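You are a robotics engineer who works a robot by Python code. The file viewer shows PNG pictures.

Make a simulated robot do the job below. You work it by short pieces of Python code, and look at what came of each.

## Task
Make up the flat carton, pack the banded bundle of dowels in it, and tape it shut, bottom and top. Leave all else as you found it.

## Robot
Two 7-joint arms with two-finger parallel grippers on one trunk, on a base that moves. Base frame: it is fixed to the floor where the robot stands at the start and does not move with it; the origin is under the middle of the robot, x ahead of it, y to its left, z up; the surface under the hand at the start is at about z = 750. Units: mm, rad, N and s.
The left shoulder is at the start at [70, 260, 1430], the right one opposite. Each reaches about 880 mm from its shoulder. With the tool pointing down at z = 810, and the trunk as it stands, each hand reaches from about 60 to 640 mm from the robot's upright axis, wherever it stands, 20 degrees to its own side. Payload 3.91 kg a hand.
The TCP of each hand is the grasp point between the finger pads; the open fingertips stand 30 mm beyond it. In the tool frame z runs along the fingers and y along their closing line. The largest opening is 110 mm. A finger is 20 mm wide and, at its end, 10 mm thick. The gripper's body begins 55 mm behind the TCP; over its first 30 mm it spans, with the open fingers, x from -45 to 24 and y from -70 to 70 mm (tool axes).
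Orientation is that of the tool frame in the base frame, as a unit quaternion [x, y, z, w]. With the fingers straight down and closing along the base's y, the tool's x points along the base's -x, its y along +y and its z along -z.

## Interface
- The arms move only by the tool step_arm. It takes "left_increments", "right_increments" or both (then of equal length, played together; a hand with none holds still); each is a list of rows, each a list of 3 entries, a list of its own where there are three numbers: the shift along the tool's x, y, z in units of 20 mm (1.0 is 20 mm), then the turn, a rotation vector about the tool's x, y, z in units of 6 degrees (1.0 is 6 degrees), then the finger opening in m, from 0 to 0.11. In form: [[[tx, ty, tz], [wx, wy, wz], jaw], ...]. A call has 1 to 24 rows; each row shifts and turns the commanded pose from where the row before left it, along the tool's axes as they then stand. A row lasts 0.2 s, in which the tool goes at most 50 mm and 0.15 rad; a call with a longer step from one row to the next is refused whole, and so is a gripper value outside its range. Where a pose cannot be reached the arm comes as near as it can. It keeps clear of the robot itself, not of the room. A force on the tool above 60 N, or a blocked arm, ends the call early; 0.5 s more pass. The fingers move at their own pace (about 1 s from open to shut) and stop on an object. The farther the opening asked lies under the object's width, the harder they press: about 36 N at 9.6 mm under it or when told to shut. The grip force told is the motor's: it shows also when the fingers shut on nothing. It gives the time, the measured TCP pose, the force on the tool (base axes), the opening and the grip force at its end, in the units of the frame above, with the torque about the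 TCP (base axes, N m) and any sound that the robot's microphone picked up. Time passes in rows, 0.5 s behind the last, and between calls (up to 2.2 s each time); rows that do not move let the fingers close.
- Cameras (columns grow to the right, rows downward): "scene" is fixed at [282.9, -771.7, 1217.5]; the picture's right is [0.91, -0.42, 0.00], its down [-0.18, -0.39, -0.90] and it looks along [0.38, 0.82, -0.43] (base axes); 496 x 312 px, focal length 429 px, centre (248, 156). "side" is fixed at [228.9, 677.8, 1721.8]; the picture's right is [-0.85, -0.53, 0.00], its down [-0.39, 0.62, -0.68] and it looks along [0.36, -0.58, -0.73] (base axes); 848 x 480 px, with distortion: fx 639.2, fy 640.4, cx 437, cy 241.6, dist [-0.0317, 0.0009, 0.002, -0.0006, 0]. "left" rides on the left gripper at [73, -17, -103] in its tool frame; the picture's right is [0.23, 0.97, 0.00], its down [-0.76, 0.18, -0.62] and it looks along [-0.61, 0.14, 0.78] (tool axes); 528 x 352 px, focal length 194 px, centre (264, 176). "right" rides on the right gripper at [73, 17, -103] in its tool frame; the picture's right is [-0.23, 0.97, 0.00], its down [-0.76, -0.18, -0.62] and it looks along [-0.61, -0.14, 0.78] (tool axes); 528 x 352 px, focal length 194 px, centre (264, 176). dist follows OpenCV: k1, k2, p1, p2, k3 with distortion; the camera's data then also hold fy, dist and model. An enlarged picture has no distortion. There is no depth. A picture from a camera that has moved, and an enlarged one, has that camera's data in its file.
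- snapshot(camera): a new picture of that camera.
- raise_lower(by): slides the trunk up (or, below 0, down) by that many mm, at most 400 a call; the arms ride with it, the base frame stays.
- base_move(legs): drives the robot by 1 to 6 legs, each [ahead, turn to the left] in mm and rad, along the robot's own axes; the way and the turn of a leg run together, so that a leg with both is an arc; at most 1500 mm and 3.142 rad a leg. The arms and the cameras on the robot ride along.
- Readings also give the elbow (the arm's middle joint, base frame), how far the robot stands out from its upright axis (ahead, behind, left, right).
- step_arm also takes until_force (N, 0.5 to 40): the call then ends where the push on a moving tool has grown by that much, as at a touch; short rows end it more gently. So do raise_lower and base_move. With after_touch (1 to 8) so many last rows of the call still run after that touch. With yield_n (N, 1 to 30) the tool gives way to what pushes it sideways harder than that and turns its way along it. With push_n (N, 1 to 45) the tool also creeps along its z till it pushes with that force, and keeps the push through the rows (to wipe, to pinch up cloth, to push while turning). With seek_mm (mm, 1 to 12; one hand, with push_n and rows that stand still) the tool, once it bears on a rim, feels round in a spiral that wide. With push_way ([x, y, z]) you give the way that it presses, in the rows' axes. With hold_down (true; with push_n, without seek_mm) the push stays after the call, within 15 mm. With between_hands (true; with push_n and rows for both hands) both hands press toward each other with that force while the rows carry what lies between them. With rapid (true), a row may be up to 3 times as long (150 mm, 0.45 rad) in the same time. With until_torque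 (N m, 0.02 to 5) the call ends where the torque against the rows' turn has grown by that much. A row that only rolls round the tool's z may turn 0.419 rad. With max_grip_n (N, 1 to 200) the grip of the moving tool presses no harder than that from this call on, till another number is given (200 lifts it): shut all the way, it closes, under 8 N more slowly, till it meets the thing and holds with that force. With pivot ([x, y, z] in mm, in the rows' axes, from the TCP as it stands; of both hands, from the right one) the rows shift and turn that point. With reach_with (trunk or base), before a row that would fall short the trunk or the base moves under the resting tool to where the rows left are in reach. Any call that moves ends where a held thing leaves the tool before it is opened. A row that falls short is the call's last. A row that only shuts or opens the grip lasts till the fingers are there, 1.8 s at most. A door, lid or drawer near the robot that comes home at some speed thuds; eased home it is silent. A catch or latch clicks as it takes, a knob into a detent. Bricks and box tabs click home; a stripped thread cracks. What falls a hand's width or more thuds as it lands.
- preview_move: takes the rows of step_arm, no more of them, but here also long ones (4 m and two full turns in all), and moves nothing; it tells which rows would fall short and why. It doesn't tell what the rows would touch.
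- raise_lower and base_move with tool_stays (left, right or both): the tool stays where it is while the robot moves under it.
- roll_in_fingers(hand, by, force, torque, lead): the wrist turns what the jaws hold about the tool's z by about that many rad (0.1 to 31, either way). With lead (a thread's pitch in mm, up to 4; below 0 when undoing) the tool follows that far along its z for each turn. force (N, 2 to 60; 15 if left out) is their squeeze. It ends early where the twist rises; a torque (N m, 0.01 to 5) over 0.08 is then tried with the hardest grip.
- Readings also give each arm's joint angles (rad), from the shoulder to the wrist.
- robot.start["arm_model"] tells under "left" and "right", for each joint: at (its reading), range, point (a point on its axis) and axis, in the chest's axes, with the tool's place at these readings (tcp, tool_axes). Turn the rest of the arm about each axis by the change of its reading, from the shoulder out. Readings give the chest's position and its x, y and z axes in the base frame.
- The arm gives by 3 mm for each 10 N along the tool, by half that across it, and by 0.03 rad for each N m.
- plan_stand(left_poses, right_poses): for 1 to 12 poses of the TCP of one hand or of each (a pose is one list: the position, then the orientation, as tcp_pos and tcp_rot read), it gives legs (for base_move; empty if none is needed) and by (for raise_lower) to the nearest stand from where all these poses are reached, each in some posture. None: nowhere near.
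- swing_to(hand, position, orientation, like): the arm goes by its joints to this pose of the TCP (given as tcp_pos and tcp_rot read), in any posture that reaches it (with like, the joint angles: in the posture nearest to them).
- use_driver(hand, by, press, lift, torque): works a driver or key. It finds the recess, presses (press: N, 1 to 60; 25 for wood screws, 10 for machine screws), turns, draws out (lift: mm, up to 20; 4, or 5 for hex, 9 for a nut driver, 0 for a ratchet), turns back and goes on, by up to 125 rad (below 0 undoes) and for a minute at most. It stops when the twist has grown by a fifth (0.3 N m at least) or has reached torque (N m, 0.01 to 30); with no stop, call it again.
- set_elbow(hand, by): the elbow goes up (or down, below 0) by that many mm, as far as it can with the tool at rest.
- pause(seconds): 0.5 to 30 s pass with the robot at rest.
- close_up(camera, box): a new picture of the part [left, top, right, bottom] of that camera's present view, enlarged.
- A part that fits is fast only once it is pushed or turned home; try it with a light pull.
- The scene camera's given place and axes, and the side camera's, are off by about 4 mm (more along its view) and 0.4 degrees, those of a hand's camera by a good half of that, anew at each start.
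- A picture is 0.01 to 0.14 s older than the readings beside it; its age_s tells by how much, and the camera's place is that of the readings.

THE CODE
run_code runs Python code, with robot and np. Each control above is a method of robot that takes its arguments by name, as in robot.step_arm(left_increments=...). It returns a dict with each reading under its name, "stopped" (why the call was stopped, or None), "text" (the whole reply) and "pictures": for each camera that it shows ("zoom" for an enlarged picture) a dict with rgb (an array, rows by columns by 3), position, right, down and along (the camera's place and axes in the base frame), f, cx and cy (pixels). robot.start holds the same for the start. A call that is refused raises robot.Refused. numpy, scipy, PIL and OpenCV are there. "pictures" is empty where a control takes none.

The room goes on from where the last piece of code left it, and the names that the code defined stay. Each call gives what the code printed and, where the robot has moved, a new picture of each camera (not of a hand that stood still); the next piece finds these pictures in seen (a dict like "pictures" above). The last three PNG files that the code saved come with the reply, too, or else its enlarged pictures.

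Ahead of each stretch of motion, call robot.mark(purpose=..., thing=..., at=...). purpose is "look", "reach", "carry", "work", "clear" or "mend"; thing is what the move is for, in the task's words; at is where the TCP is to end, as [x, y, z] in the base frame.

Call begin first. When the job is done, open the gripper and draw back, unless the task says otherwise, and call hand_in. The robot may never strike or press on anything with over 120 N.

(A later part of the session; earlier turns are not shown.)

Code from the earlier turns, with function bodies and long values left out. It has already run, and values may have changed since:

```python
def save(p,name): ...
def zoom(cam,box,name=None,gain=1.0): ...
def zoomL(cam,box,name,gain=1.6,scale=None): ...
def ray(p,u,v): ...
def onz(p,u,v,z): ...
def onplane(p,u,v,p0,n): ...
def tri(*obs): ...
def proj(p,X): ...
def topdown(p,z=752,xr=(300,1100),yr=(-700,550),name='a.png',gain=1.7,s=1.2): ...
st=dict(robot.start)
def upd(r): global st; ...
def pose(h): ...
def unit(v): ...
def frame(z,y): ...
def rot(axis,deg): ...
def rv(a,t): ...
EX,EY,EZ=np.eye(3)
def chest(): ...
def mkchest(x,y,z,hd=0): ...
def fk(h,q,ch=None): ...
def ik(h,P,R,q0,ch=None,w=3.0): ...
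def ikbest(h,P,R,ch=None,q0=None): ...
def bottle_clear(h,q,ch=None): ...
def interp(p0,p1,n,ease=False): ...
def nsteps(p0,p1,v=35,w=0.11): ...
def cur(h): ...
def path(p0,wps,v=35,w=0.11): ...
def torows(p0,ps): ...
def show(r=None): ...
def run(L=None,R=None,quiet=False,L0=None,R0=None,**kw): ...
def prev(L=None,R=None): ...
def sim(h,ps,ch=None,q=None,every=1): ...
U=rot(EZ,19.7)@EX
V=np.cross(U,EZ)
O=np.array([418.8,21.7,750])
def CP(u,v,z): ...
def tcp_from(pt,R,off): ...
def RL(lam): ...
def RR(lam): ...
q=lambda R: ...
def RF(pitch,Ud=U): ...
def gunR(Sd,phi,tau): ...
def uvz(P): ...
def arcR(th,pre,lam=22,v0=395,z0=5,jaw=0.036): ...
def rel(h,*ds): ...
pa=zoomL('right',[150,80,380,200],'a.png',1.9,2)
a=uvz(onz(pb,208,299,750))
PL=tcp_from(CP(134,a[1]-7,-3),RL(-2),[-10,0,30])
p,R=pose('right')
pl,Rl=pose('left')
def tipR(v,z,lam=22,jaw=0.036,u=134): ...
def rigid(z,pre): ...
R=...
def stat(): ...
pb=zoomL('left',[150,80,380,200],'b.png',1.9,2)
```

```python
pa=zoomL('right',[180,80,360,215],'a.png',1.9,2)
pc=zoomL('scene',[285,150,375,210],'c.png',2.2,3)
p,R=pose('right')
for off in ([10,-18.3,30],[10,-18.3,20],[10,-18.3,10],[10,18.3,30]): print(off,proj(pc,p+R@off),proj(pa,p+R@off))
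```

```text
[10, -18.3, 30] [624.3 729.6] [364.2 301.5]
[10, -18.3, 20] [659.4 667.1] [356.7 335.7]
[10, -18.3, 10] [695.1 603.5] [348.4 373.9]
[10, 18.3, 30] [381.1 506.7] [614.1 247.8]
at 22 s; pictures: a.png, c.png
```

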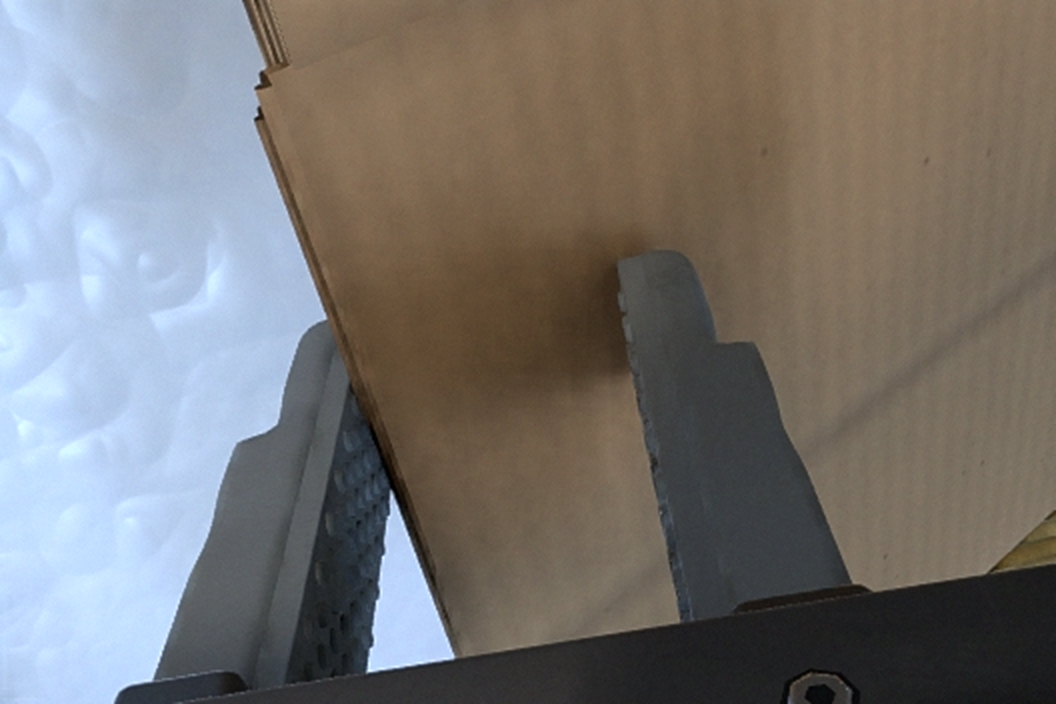

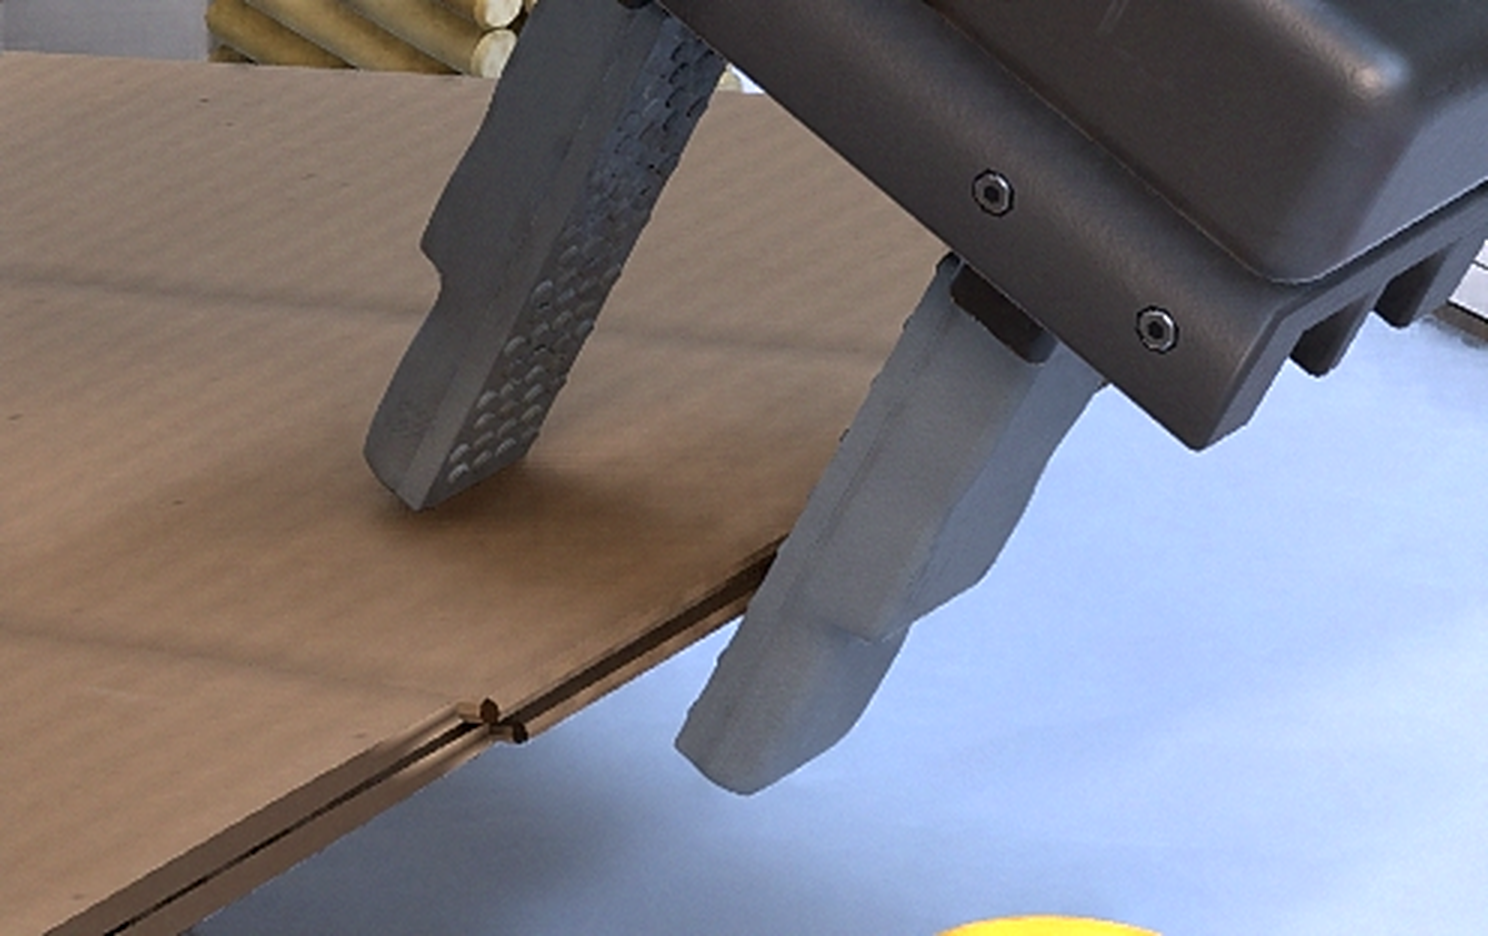

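```python
def RP(p,sgn=1):
    p=np.radians(p); return frame(np.cos(p)*U-np.sin(p)*EZ,sgn*(np.sin(p)*U+np.cos(p)*EZ))
def pry(u,z,p,v=251,jaw=0.03,sgn=1): return (tcp_from(CP(u,v,z),RP(p,sgn),[0,-sgn*jaw*500,30]),RP(p,sgn),jaw)
for sg in (1,-1):
    print('sgn',sg)
    ps=path(cur('right'),[pry(-15,8,45,sgn=sg),pry(5,17,30,sgn=sg),pry(55,27,30,sgn=sg),pry(55,140,15,v=200,sgn=sg),pry(55,170,-5,v=70,sgn=sg),pry(230,240,90,v=80,sgn=sg)])
    prev(R=ps); sim('right',ps,every=7)
R=[tipR(354,75),tipR(359,50),tipR(362,25),tipR(364,6),tipR(372,5),tipR(382,5),tipR(386,30)]
robot.mark(purpose='mend',thing='flat carton',at=R[-1][0].tolist())
r=run(R=R)
pb=zoomL('left',[130,60,430,230],'b.png',1.9,2)
pa=zoomL('right',[130,0,430,200],'a.png',1.9,2)
```

```text
sgn 1
right hand would fall short: row 3, 4, 5, 6, 7, 8, 9, 10, 11, 12, 13, 14, 15, 16, 17, 18, 19, 20, 21, 22, 23, 24 (row 3: the arm would meet the robot's body; short by 21.0 mm and 0.157 rad; another posture of the arm reaches the last pose; with reach_with the robot looks for a place from which the rows are in reach)
r 0 [ 647.  -253.6  878.3] err 0.0 [0.33, -0.21, 0.59, 1.37, -0.16, -1.81, -0.56] elb [ 381.6 -196.3 1085.3] bottle 111
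r 6 [ 575.1 -240.6  840.4] err 6.2 [0.37, -0.37, 0.87, 1.43, 1.44, -1.61, -1.84] elb [ 386.1 -144.6 1101. ] bottle 66
r 7 [ 563.2 -238.4  834.1] err 19.4 [0.37, -0.37, 0.94, 1.45, 1.44, -1.65, -1.83] elb [ 383.5 -146.  1099.4] bottle 62
r 14 [ 479.3 -223.2  789.8] err 11.1 [0.81, -0.24, 2.54, 1.56, 1.02, -1.51, -2.22] elb [ 489.  -187.5 1156.5] bottle 137
r 19 [ 537.8 -202.3  805. ] err 3.2 [0.78, -0.2, 2.54, 1.33, 1.23, -1.62, -2.44] elb [ 480.4 -201.1 1145.7] bottle 115
r 21 [ 526.1 -179.4  858.6] err 8.0 [0.84, -0.37, 2.54, 1.57, 0.74, -1.88, -1.95] elb [ 486.6 -139.  1171.9] bottle 176
r 22 [ 520.2 -168.   885.4] err 31.3 [0.82, -0.37, 2.54, 1.57, 0.67, -1.98, -1.89] elb [ 482.  -139.  1167.6] bottle 179
r 23 [ 514.4 -156.5  912.3] err 57.9 [0.83, -0.37, 2.54, 1.54, 0.66, -1.98, -1.88] elb [ 484.9 -139.  1170.3] bottle 176
r 24 [ 502.  -126.4  917.3] err 79.3 [0.76, -0.37, 2.54, 1.36, 0.79, -1.98, -2.07] elb [ 465.  -139.  1152.5] bottle 187
r 25 [489.6 -96.3 922.3] err 94.9 [0.66, -0.37, 2.54, 1.12, 0.95, -1.98, -2.33] elb [ 435.  -139.  1130.2] bottle 215
r 26 [477.2 -66.3 927.3] err 90.9 [0.31, -0.23, 2.43, 0.32, 1.44, -1.98, -2.97] elb [ 328.6 -193.9 1067.8] bottle 256
r 27 [464.8 -36.2 932.3] err 81.1 [0.25, -0.24, 2.43, 0.2, 1.37, -1.98, -2.97] elb [ 306.1 -188.2 1063.9] bottle 288
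r 28 [478.  -32.1 937.8] err 93.8 [0.41, -0.35, 2.47, 0.53, 1.42, -1.98, -2.97] elb [ 357.3 -147.3 1088.4] bottle 289
r 29 [491.3 -28.  943.3] err 101.7 [0.48, -0.37, 2.52, 0.67, 1.44, -1.96, -2.97] elb [ 379.3 -139.4 1099.8] bottle 279
r 30 [504.5 -24.  948.8] err 113.2 [0.57, -0.37, 2.54, 0.82, 1.44, -1.9, -2.91] elb [ 407.2 -139.  1113.5] bottle 252
r 31 [517.7 -19.9 954.2] err 125.2 [0.68, -0.37, 2.54, 1.02, 1.44, -1.82, -2.8] elb [ 441.6 -139.  1134.8] bottle 216
r 32 [530.9 -15.8 959.7] err 135.6 [0.81, -0.37, 2.54, 1.22, 1.44, -1.69, -2.7] elb [ 478.1 -139.  1163.9] bottle 185
r 33 [544.2 -11.7 965.2] err 143.5 [0.95, -0.37, 2.54, 1.42, 1.44, -1.54, -2.61] elb [ 512.8 -139.  1200.2] bottle 168
r 34 [557.4  -7.7 970.7] err 149.1 [1.08, -0.37, 2.54, 1.59, 1.44, -1.38, -2.54] elb [ 540.8 -138.9 1238.9] bottle 159
r 35 [570.6  -3.6 976.2] err 154.0 [1.19, -0.37, 2.54, 1.72, 1.44, -1.24, -2.49] elb [ 560.4 -138.9 1274.7] bottle 167
r 36 [583.8   0.5 981.6] err 160.0 [1.29, -0.37, 2.54, 1.83, 1.44, -1.12, -2.46] elb [ 573.3 -138.9 1305. ] bottle 182
r 37 [597.1   4.5 987.1] err 168.4 [1.36, -0.37, 2.54, 1.91, 1.44, -1.03, -2.44] elb [ 581.5 -138.9 1330.1] bottle 198
r 38 [610.3   8.6 992.6] err 179.7 [1.42, -0.37, 2.54, 1.97, 1.44, -0.94, -2.42] elb [ 586.8 -138.9 1350.6] bottle 213
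r 39 [623.5  12.7 998.1] err 193.7 [1.49, -0.37, 2.54, 1.93, 1.32, -0.78, -2.23] elb [ 591.8 -138.9 1377.4] bottle 224
r 40 [ 636.7   16.8 1003.6] err 160.3 [1.2, -0.37, 2.17, 0.06, 1.15, 0.54, -0.3] elb [ 566.7 -146.4 1282.5] bottle 387
r 41 [ 650.    20.8 1009. ] err 132.7 [1.22, -0.37, 2.25, 0.06, 1.2, 0.65, -0.27] elb [ 569.1 -145.  1289.2] bottle 392
r 42 [ 663.2   24.9 1014.5] err 104.9 [1.24, -0.37, 2.34, 0.06, 1.25, 0.76, -0.25] elb [ 570.4 -143.2 1293.8] bottle 397
r 43 [ 676.4   29.  1020. ] err 77.3 [1.26, -0.37, 2.44, 0.06, 1.29, 0.88, -0.23] elb [ 570.8 -141.1 1296.5] bottle 401
sgn -1
right hand would fall short: row 3, 4, 5, 6, 7, 8, 9, 10, 11, 12, 13, 14, 15, 16, 17, 18, 19, 20, 21, 23 (row 3: the arm would meet the robot's body; short by 4.0 mm and 0.035 rad; another posture of the arm reaches the last pose; with reach_with the robot looks for a place from which the rows are in reach)
r 0 [ 649.  -254.   879.3] err 0.0 [0.31, -0.19, 0.51, 1.38, -0.23, -1.8, -0.61] elb [ 377.3 -204.6 1082.1] bottle 124
r 7 [ 579.1 -241.3  842.5] err 0.0 [-0.08, -0.14, 0.3, 1.68, -0.48, -1.36, -0.85] elb [ 236.5 -214.8 1053. ] bottle 104
r 14 [ 509.3 -228.7  805.6] err 0.0 [-0.41, 0.1, -0.05, 1.71, -0.22, -0.66, -1.33] elb [ 115.4 -294.7 1071.6] bottle 115
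r 21 [ 514.3 -210.7  800. ] err 0.0 [-0.42, 0.14, -0.12, 1.49, -0.19, -0.0, -1.59] elb [ 110.6 -309.8 1075. ] bottle 118
r 28 [489.6 -96.3 922.3] err 0.0 [-0.57, -0.01, -0.25, 1.68, -0.13, 0.33, -1.77] elb [  57.4 -247.4 1095.1] bottle 231
r 35 [530.9 -15.8 959.7] err 0.0 [-0.54, -0.25, -0.35, 1.91, 0.03, -0.33, -2.0] elb [  74.8 -154.7 1102.7] bottle 305
r 41 [610.3   8.6 992.6] err 6.6 [0.08, -0.37, -0.67, 1.76, 1.44, -1.18, -2.79] elb [ 286.4 -104.6 1087.3] bottle 354
r 42 [623.5  12.7 998.1] err 26.7 [0.17, -0.37, -0.66, 1.63, 1.44, -1.26, -2.74] elb [ 317.7 -105.  1093.2] bottle 362
r 46 [ 676.4   29.  1020. ] err 0.2 [0.57, -0.23, -0.79, 1.33, 0.69, -1.98, -1.78] elb [ 451.5 -151.5 1137. ] bottle 302
left [528.5 112.1 780.2] z [-0.01, 0.04, -1.0] y [0.94, 0.34, 0.0] F [-2.   4.4 11.7] T [0.0, 0.11, -0.02] gap 60.1 0.0 q [0.07, 0.07, -0.52, 1.38, -0.46, -1.42, -0.26]
right [ 674.6 -291.8  814. ] z [-0.13, 0.35, -0.93] y [-0.31, 0.87, 0.38] F [ 1.2 -0.9 -1.1] T [-0.05, -0.02, 0.02] gap 36.6 0.0 q [0.45, -0.04, 0.56, 0.91, -0.2, -1.57, -0.61]
t 24.4 chest [ 166.1    0.4 1429.9] stopped: None
  > right joints allow a turn about the tool's z of: [5.934, -3.665]
at 24 s; pictures: scene, right, side, b.png, a.png
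```

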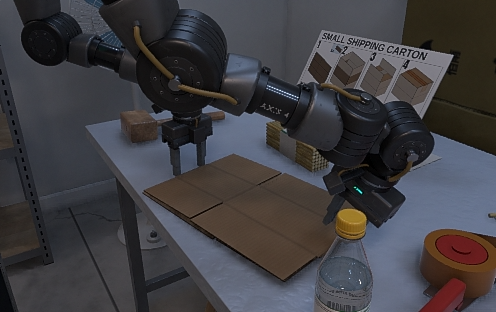

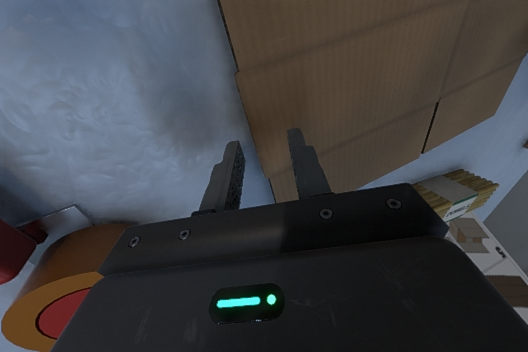

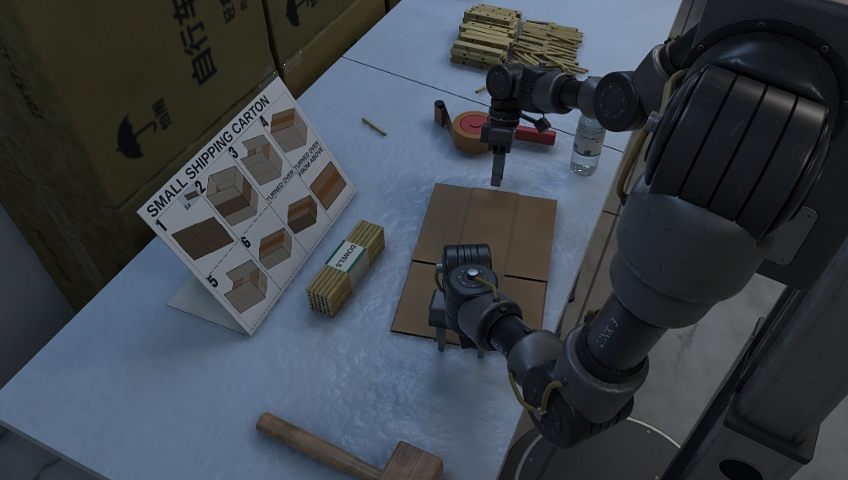

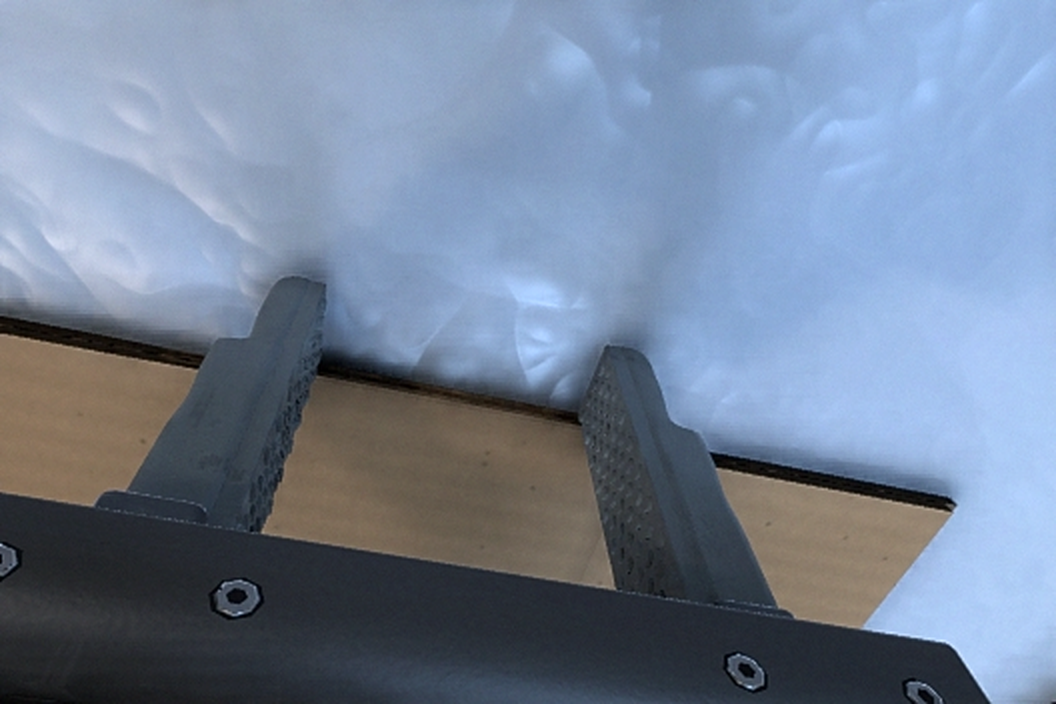

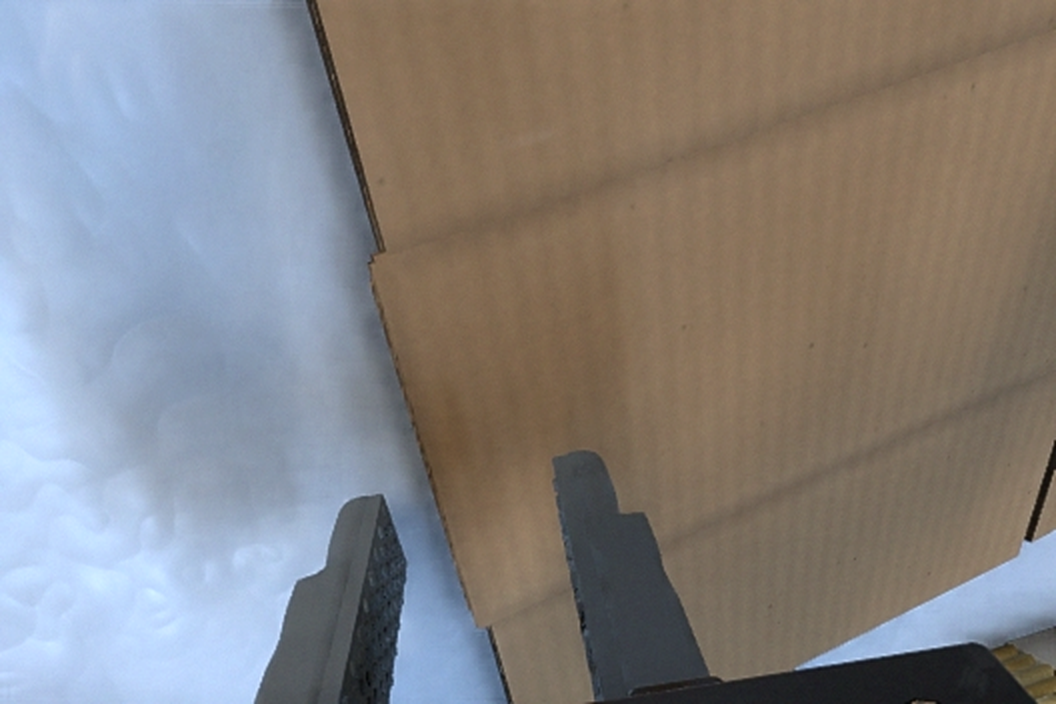

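```python
print('C end',uvz(onz(pa,370,264,762)),uvz(onz(pa,478,628,762)),'slot far',uvz(onz(pa,1019,553,762)))
for dx in (100,170):
  d=EX*dx
  for sg in (-1,1):
    print('dx',dx,'sgn',sg)
    wps=[pry(-15,8,45,sgn=sg),pry(5,17,30,sgn=sg),pry(55,27,30,sgn=sg),pry(55,140,15,v=200,sgn=sg),pry(55,170,-5,v=70,sgn=sg),pry(200,240,90,v=80,sgn=sg)]
    wps=[(P+d,R_,j) for P,R_,j in wps]
    prev(R=wps)
qq=st['right_joint angles']
for dx in (0,50,100,150,170): print(dx,bottle_clear('right',qq,mkchest(166-dx,0,1430)))
```

```text
C end [ 86.6 372.3  12. ] [185.3 372.1  12. ] slot far [267.8 138.8  12. ]
dx 100 sgn -1
right hand would fall short: row 6 (row 6: the arm would meet the robot's body; short by 50.0 mm and 0.401 rad; another posture of the arm reaches the last pose; with reach_with the robot looks for a place from which the rows are in reach)
dx 100 sgn 1
right hand would fall short: row 6 (row 6: the arm would meet the robot's body; short by 140.0 mm and 1.1 rad; another posture of the arm reaches the last pose; with reach_with the robot looks for a place from which the rows are in reach)
dx 170 sgn -1
every row is in reach
dx 170 sgn 1
right hand would fall short: row 6 (row 6: the arm would meet the robot's body; short by 132.0 mm and 1.03 rad; another posture of the arm reaches the last pose; with reach_with the robot looks for a place from which the rows are in reach)
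0 83.13083878842309
50 66.35688637265966
100 39.118948283068846
150 24.794544610466545
170 25.411666540920933
at 24 s; pictures: scene, side
```

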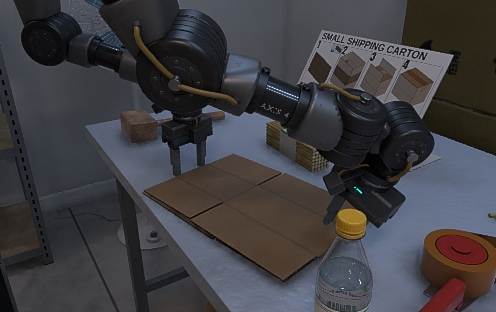

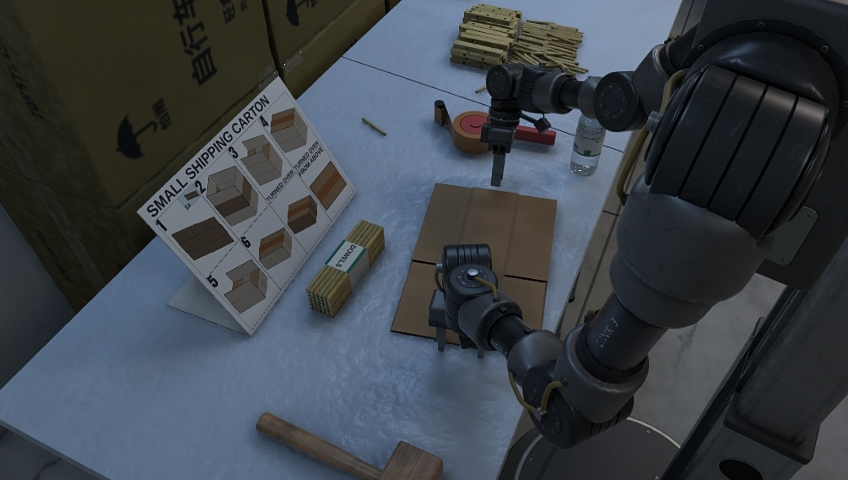

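```python
def pry(u,z,p,v=251,jaw=0.03): return (tcp_from(CP(u,v,z),RP(p,-1),[0,jaw*500,30]),RP(p,-1),jaw)
T=pry(-18,32,45)
robot.mark(purpose='reach',thing='upper long flap of the flat carton',at=pry(-18,8,45)[0].tolist())
p,R_=pose('right')
mid=interp(cur('right'),(T[0]+EX*150,T[1],0.03),2)[0]
R=path(cur('right'),[(mid[0]+EZ*15,mid[1],0.03),(T[0]+EX*150,T[1],0.03)],w=0.13)
def wedge(z,lam=35,v=-48.5,jaw=0.072): return (tcp_from(CP(135,v,z),RL(lam),[10,0,30]),RL(lam),jaw)
pl,Rl=pose('left')
L=[(pl+EZ*8-V*3,Rl,0.06),(pl+EZ*20-V*4,Rl,0.06)]; L+=interp(L[-1],wedge(16),10)
prev(L,R); sim('right',R,every=4)
r=run(L,R)
print(bottle_clear('right',st['right_joint angles']),[round(bottle_clear('right',st['right_joint angles'],mkchest(166-dx,0,1430))) for dx in (50,100,150)])
```

```text
every row is in reach
r 0 [ 671.6 -287.6  815.9] err 0.0 [0.4, -0.06, 0.52, 0.99, -0.24, -1.55, -0.64] elb [ 409.8 -254.2 1092.5] bottle 83
r 4 [ 659.6 -270.7  823.3] err 0.0 [0.21, -0.08, 0.37, 1.29, -0.4, -1.41, -0.77] elb [ 344.6 -241.  1066.7] bottle 80
r 8 [ 647.5 -253.8  827. ] err 0.0 [0.04, 0.0, 0.15, 1.47, -0.44, -1.15, -0.92] elb [ 281.7 -265.7 1053.2] bottle 77
r 12 [ 635.5 -236.9  819.5] err 0.0 [-0.08, 0.13, -0.07, 1.52, -0.31, -0.79, -1.19] elb [ 235.3 -306.1 1053.2] bottle 76
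r 15 [ 626.5 -224.3  813.8] err 0.0 [-0.13, 0.2, -0.18, 1.48, -0.25, -0.5, -1.42] elb [ 216.8 -329.4 1057.3] bottle 80
left [526.  119.7 792.6] z [0.19, -0.55, -0.82] y [0.94, 0.33, 0.0] F [-0.5  0.  -0.9] T [0.02, -0.04, 0.01] gap 72.3 0.1 q [-0.1, -0.03, 0.15, 1.4, -1.03, -0.87, -0.43]
right [ 626.4 -222.5  813.1] z [0.67, 0.24, -0.7] y [-0.66, -0.24, -0.71] F [0.1 0.  0. ] T [0.03, -0.01, 0.01] gap 30.2 0.1 q [-0.14, 0.2, -0.18, 1.48, -0.24, -0.49, -1.43]
t 28.1 chest [ 167.5   -1.2 1429.6] stopped: None
  > left joints allow a turn about the tool's z of: [4.189, -0.698]
  > right joints allow a turn about the tool's z of: [1.571, -3.142]
79.76833547135203 [81, 99, 128]
at 28 s; pictures: scene, right, left, side
```

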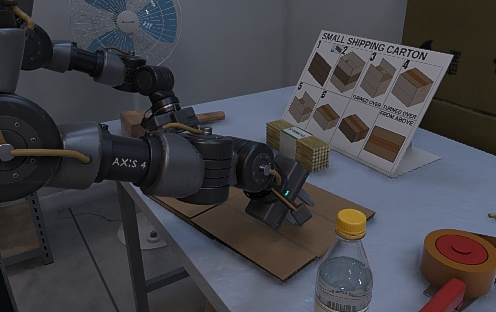

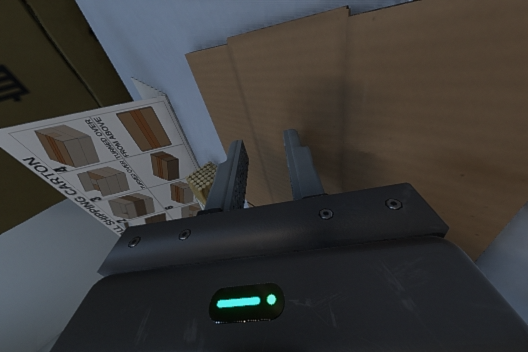

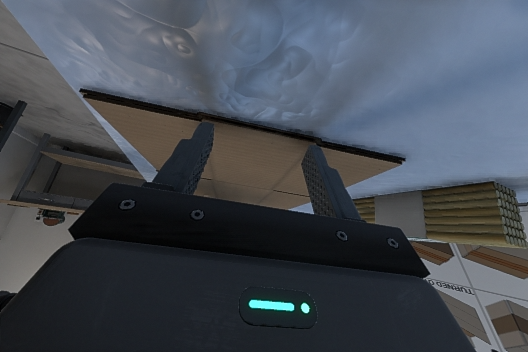

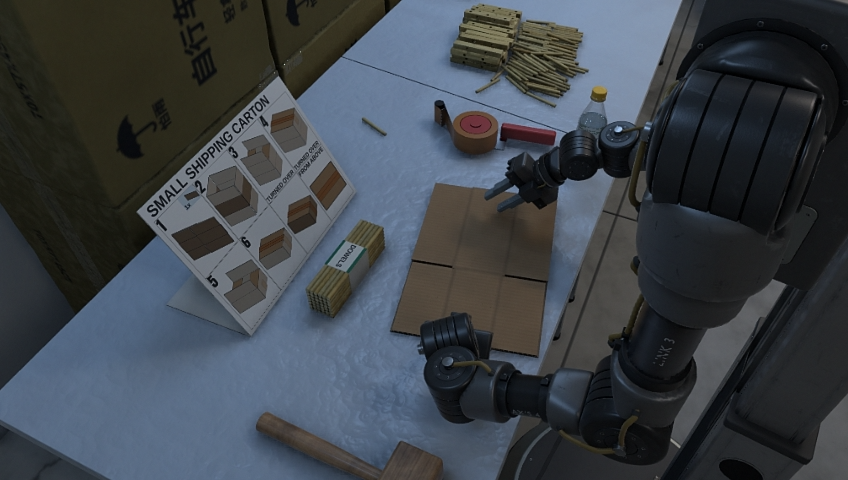

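```python
r=upd(robot.base_move(legs=[[-150,0]],tool_stays='left')); show(r)
p,R=pose('right'); pl,Rl=pose('left'); print('rtip',uvz(p+R@[0,15,30]),'ltip',uvz(pl+Rl@[10,0,30]))
pb=zoomL('left',[150,80,380,200],'b.png',1.9,2)
pa=zoomL('right',[180,20,420,200],'a.png',1.9,3)
pc=zoomL('scene',[190,215,320,300],'c.png',2.2,3)
```

```text
left [527.3 121.3 793.1] z [0.19, -0.54, -0.82] y [0.94, 0.34, -0.0] F [ 0.3 -0.6 -0.5] T [0.0, 0.0, 0.01] gap 72.3 0.0 q [0.32, 0.0, 0.09, 0.87, -0.88, -0.8, -0.56]
right [ 477.2 -221.9  812.2] z [0.67, 0.24, -0.7] y [-0.66, -0.24, -0.71] F [0.3 0.3 0.5] T [-0.01, -0.03, -0.02] gap 30.2 0.1 q [-0.14, 0.2, -0.18, 1.49, -0.25, -0.5, -1.42]
t 31.9 chest [  16.8    0.1 1429.4] stopped: None
rtip [-16.4 249.   30.4] ltip [135.7 -48.   12.8]
at 32 s; pictures: scene, right, side, b.png, a.png, c.png
```

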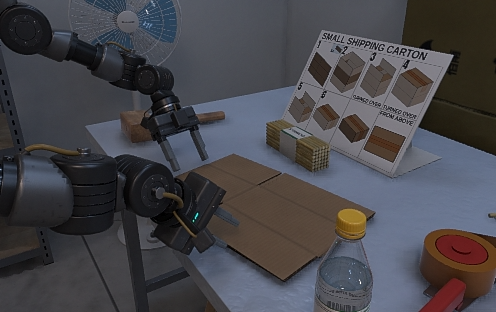

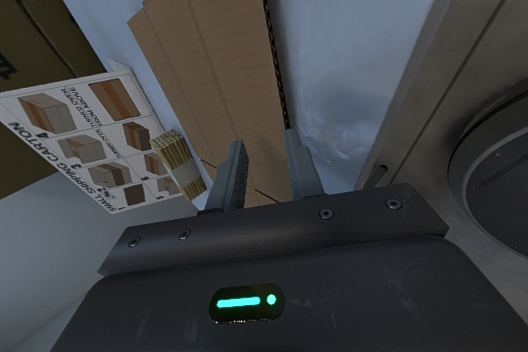

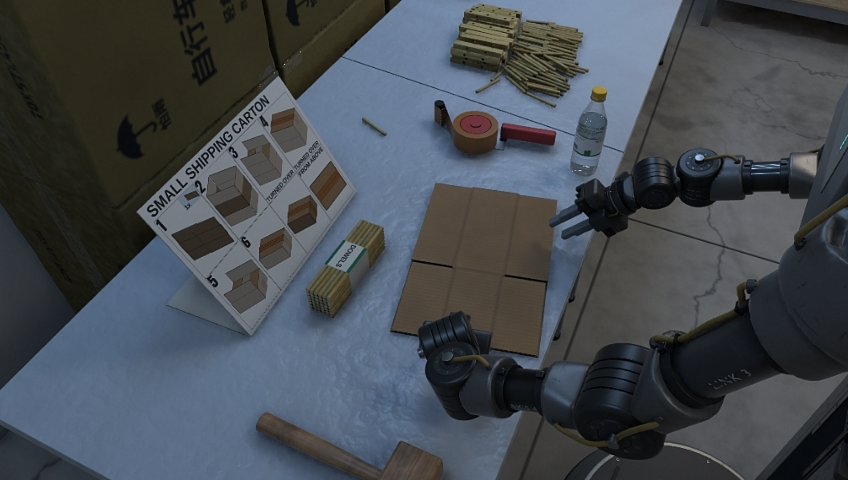

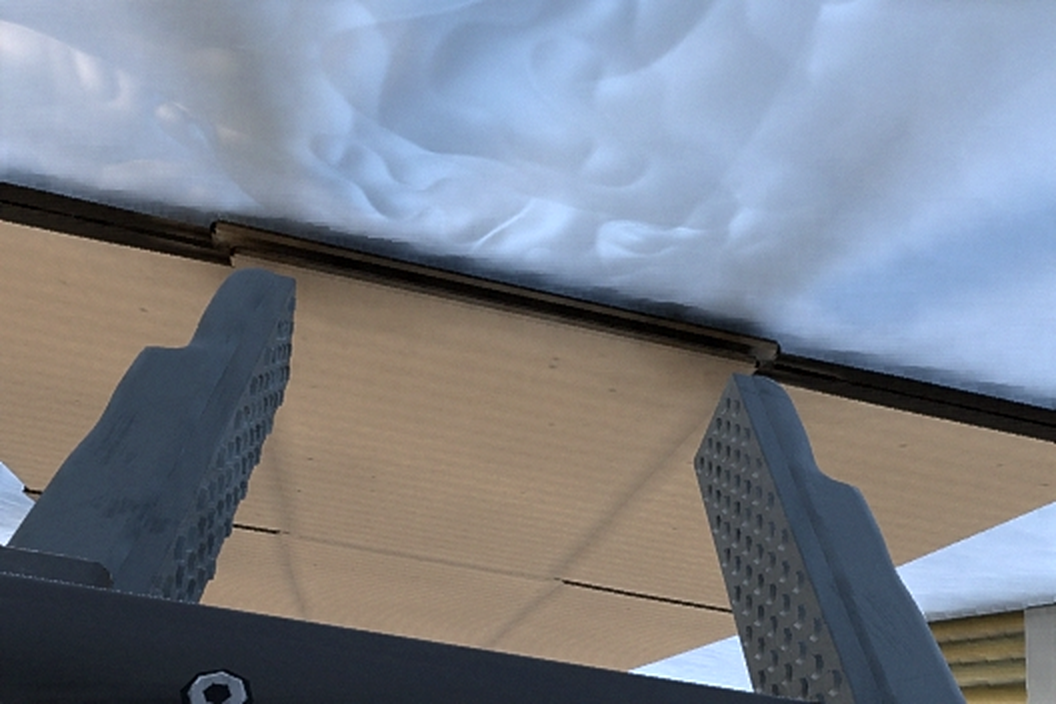

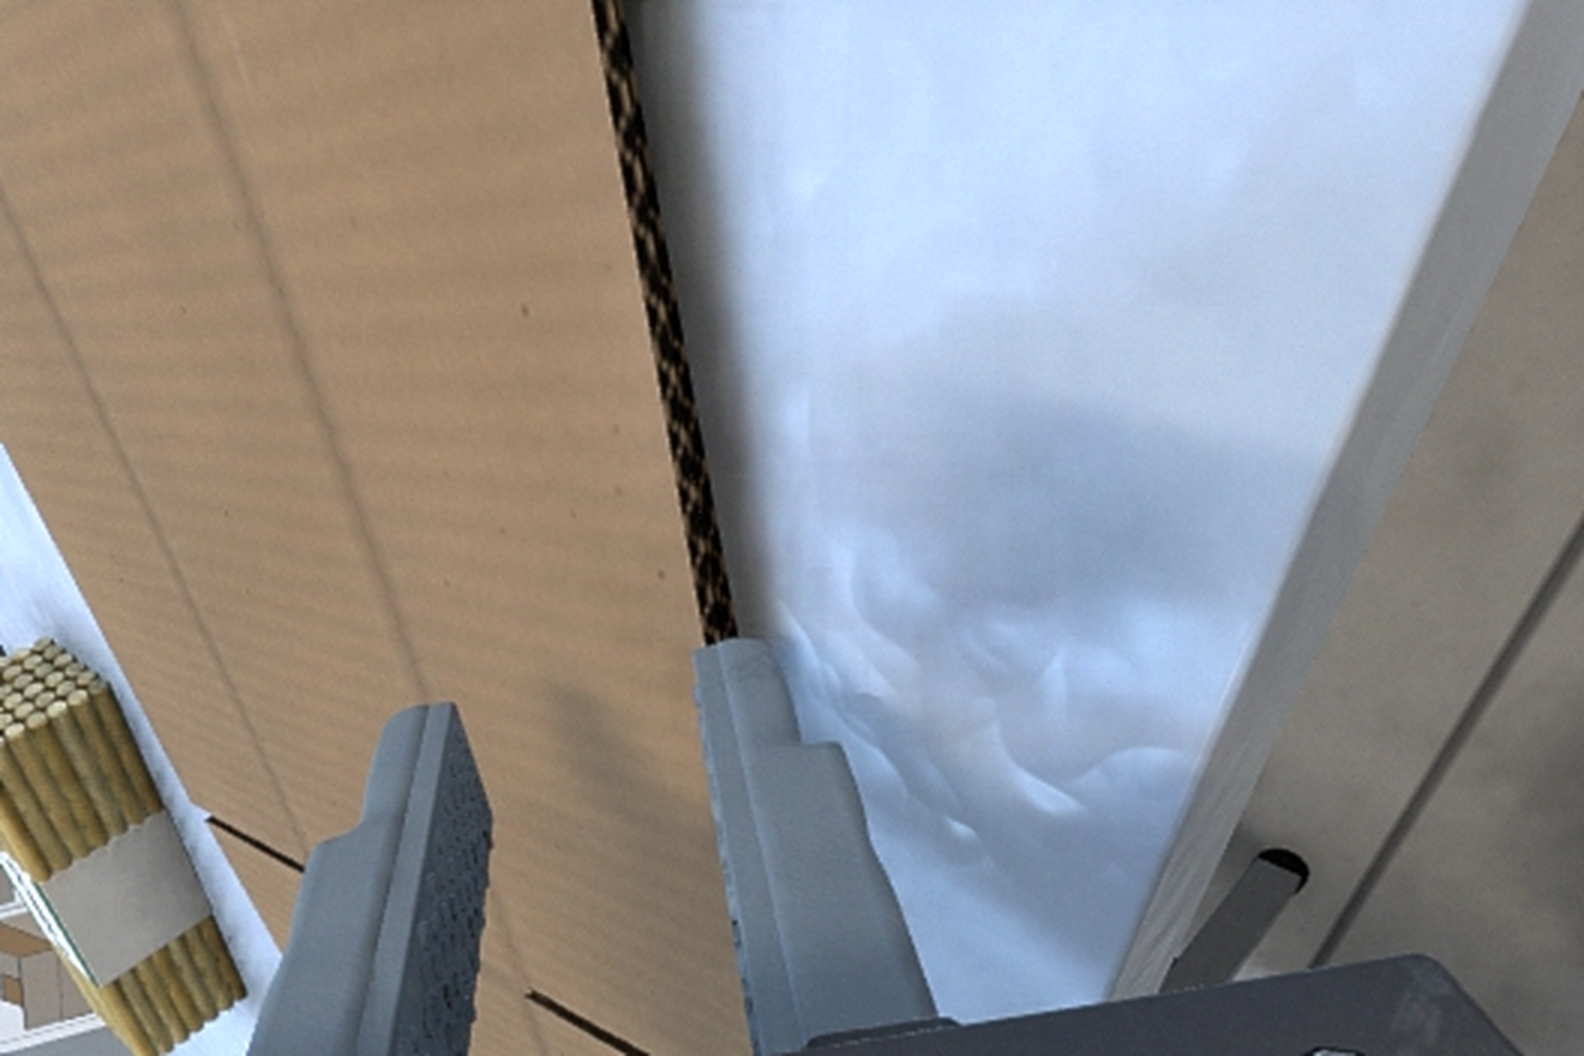

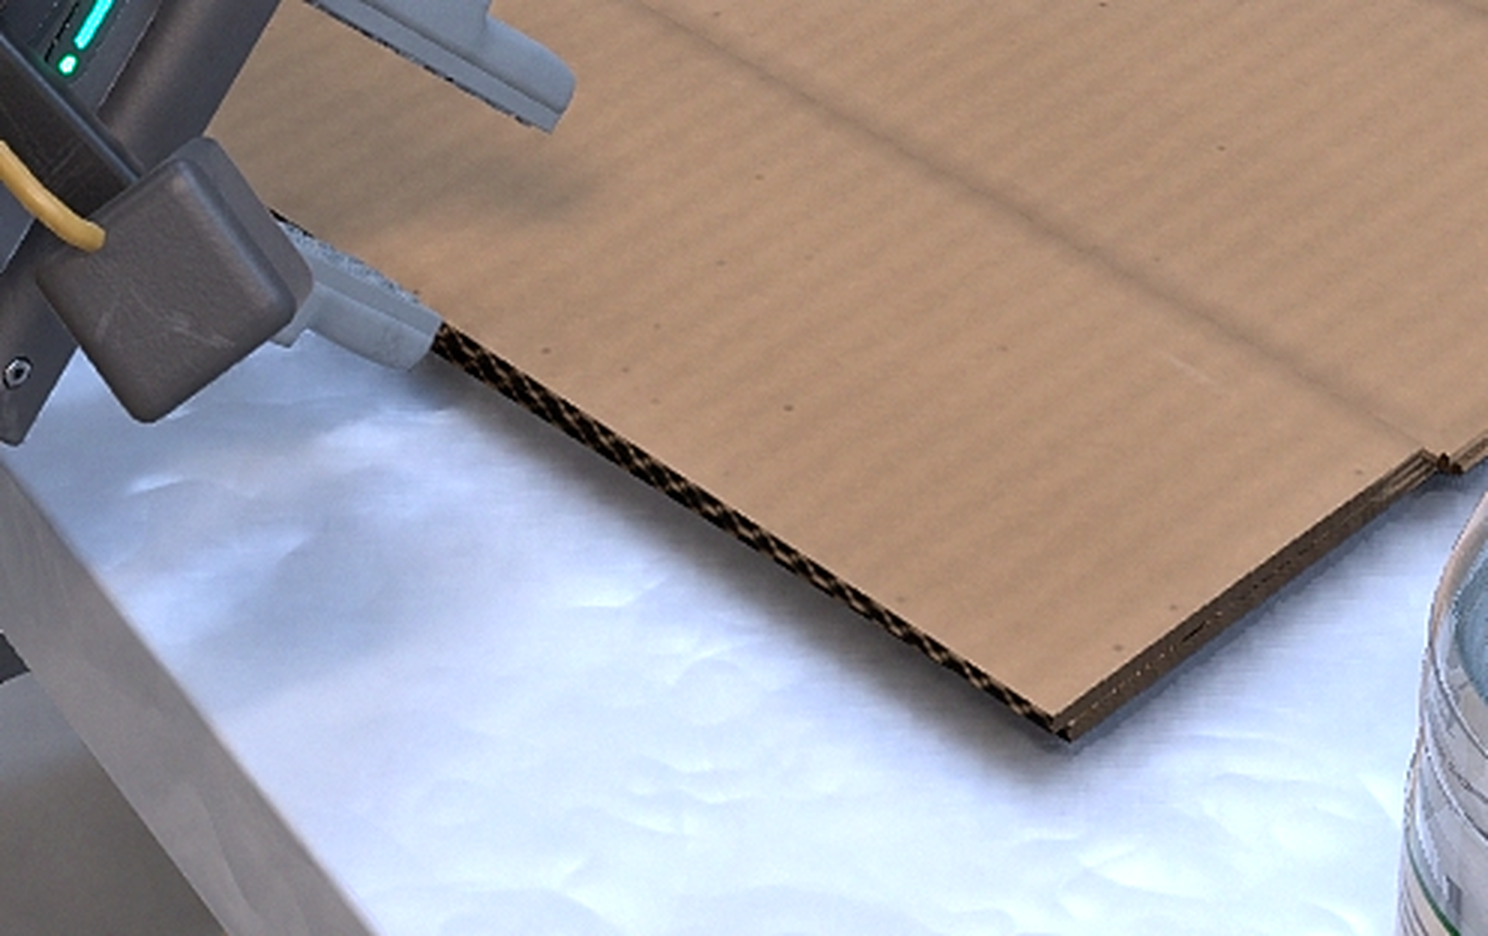

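```python
a1,a2=uvz(onz(pb,216,222,750)),uvz(onz(pb,777,343,750)); print('A end',a1,a2)
print('edge',uvz(onz(pa,592,0,762)),uvz(onz(pa,700,630,762)))
vA=(a1[1]+a2[1])/2
T=pry(-7,4,45)
robot.mark(purpose='reach',thing='upper long flap of the flat carton',at=pry(-7,7,45)[0].tolist())
W=wedge(-3.0,v=vA-7.0,jaw=0.072); W=(W[0]-U*2,W[1],W[2])
r=run(interp(cur('left'),W,4),interp(cur('right'),pry(-7,12,45),4))
r=run(R=interp(cur('right'),T,4),until_force=3)
p,R=pose('right'); pl,Rl=pose('left'); print('rtip',uvz(p+R@[0,15,30]),'ltip',uvz(pl+Rl@[10,0,30]))
pb=zoomL('left',[150,80,380,200],'b.png',1.9,2)
pa=zoomL('right',[230,80,350,170],'a.png',1.9,2)
pc=zoomL('scene',[200,225,280,280],'c.png',2.2,3)
```

```text
A end [ 79.3 -35.7   0. ] [181.6 -36.3   0. ]
edge [ -3.9 323.8  12. ] [ -3.4 250.7  12. ]
left [526.3 116.9 780.4] z [0.19, -0.55, -0.81] y [0.94, 0.33, 0.0] F [-1.2  5.  13.4] T [-0.1, 0.0, 0.0] gap 72.0 0.1 q [0.34, 0.0, 0.07, 0.8, -0.83, -0.76, -0.6]
right [ 487.3 -220.8  794.6] z [0.67, 0.24, -0.7] y [-0.66, -0.24, -0.71] F [ 0.  -0.4  0.3] T [0.02, -0.01, 0.03] gap 30.2 0.1 q [-0.09, 0.19, -0.2, 1.38, -0.23, -0.44, -1.44]
t 33.0 chest [  16.4    0.4 1430.1] stopped: None
  > left joints allow a turn about the tool's z of: [4.363, -1.047]
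  > right joints allow a turn about the tool's z of: [1.571, -3.142]
left [526.8 116.5 780.9] z [0.2, -0.55, -0.81] y [0.94, 0.33, 0.0] F [1.1 0.7 2.6] T [-0.07, 0.02, -0.02] gap 72.3 0.0 q [0.34, 0.0, 0.07, 0.81, -0.84, -0.76, -0.6]
right [ 485.4 -219.3  789.9] z [0.66, 0.23, -0.71] y [-0.67, -0.24, -0.7] F [-1.3 -0.3  3.6] T [0.0, 0.04, 0.02] gap 30.0 0.1 q [-0.09, 0.18, -0.2, 1.37, -0.22, -0.44, -1.45]
t 34.5 chest [  16.6    0.1 1429.7] stopped: stopped in row 4 (right hand): the force on the tool changed by as much as was asked; the commanded pose now lies on the row's line, as far along as the tool got
  > right joints allow a turn about the tool's z of: [1.571, -3.142]
  > stopped in row 4 (right hand): the force on the tool changed by as much as was asked; the commanded pose now lies on the row's line, as far along as the tool got
rtip [ -8.2 249.4   8. ] ltip [133.7 -43.6   0.7]
at 34 s; pictures: scene, right, left, side, b.png, a.png, c.png
```

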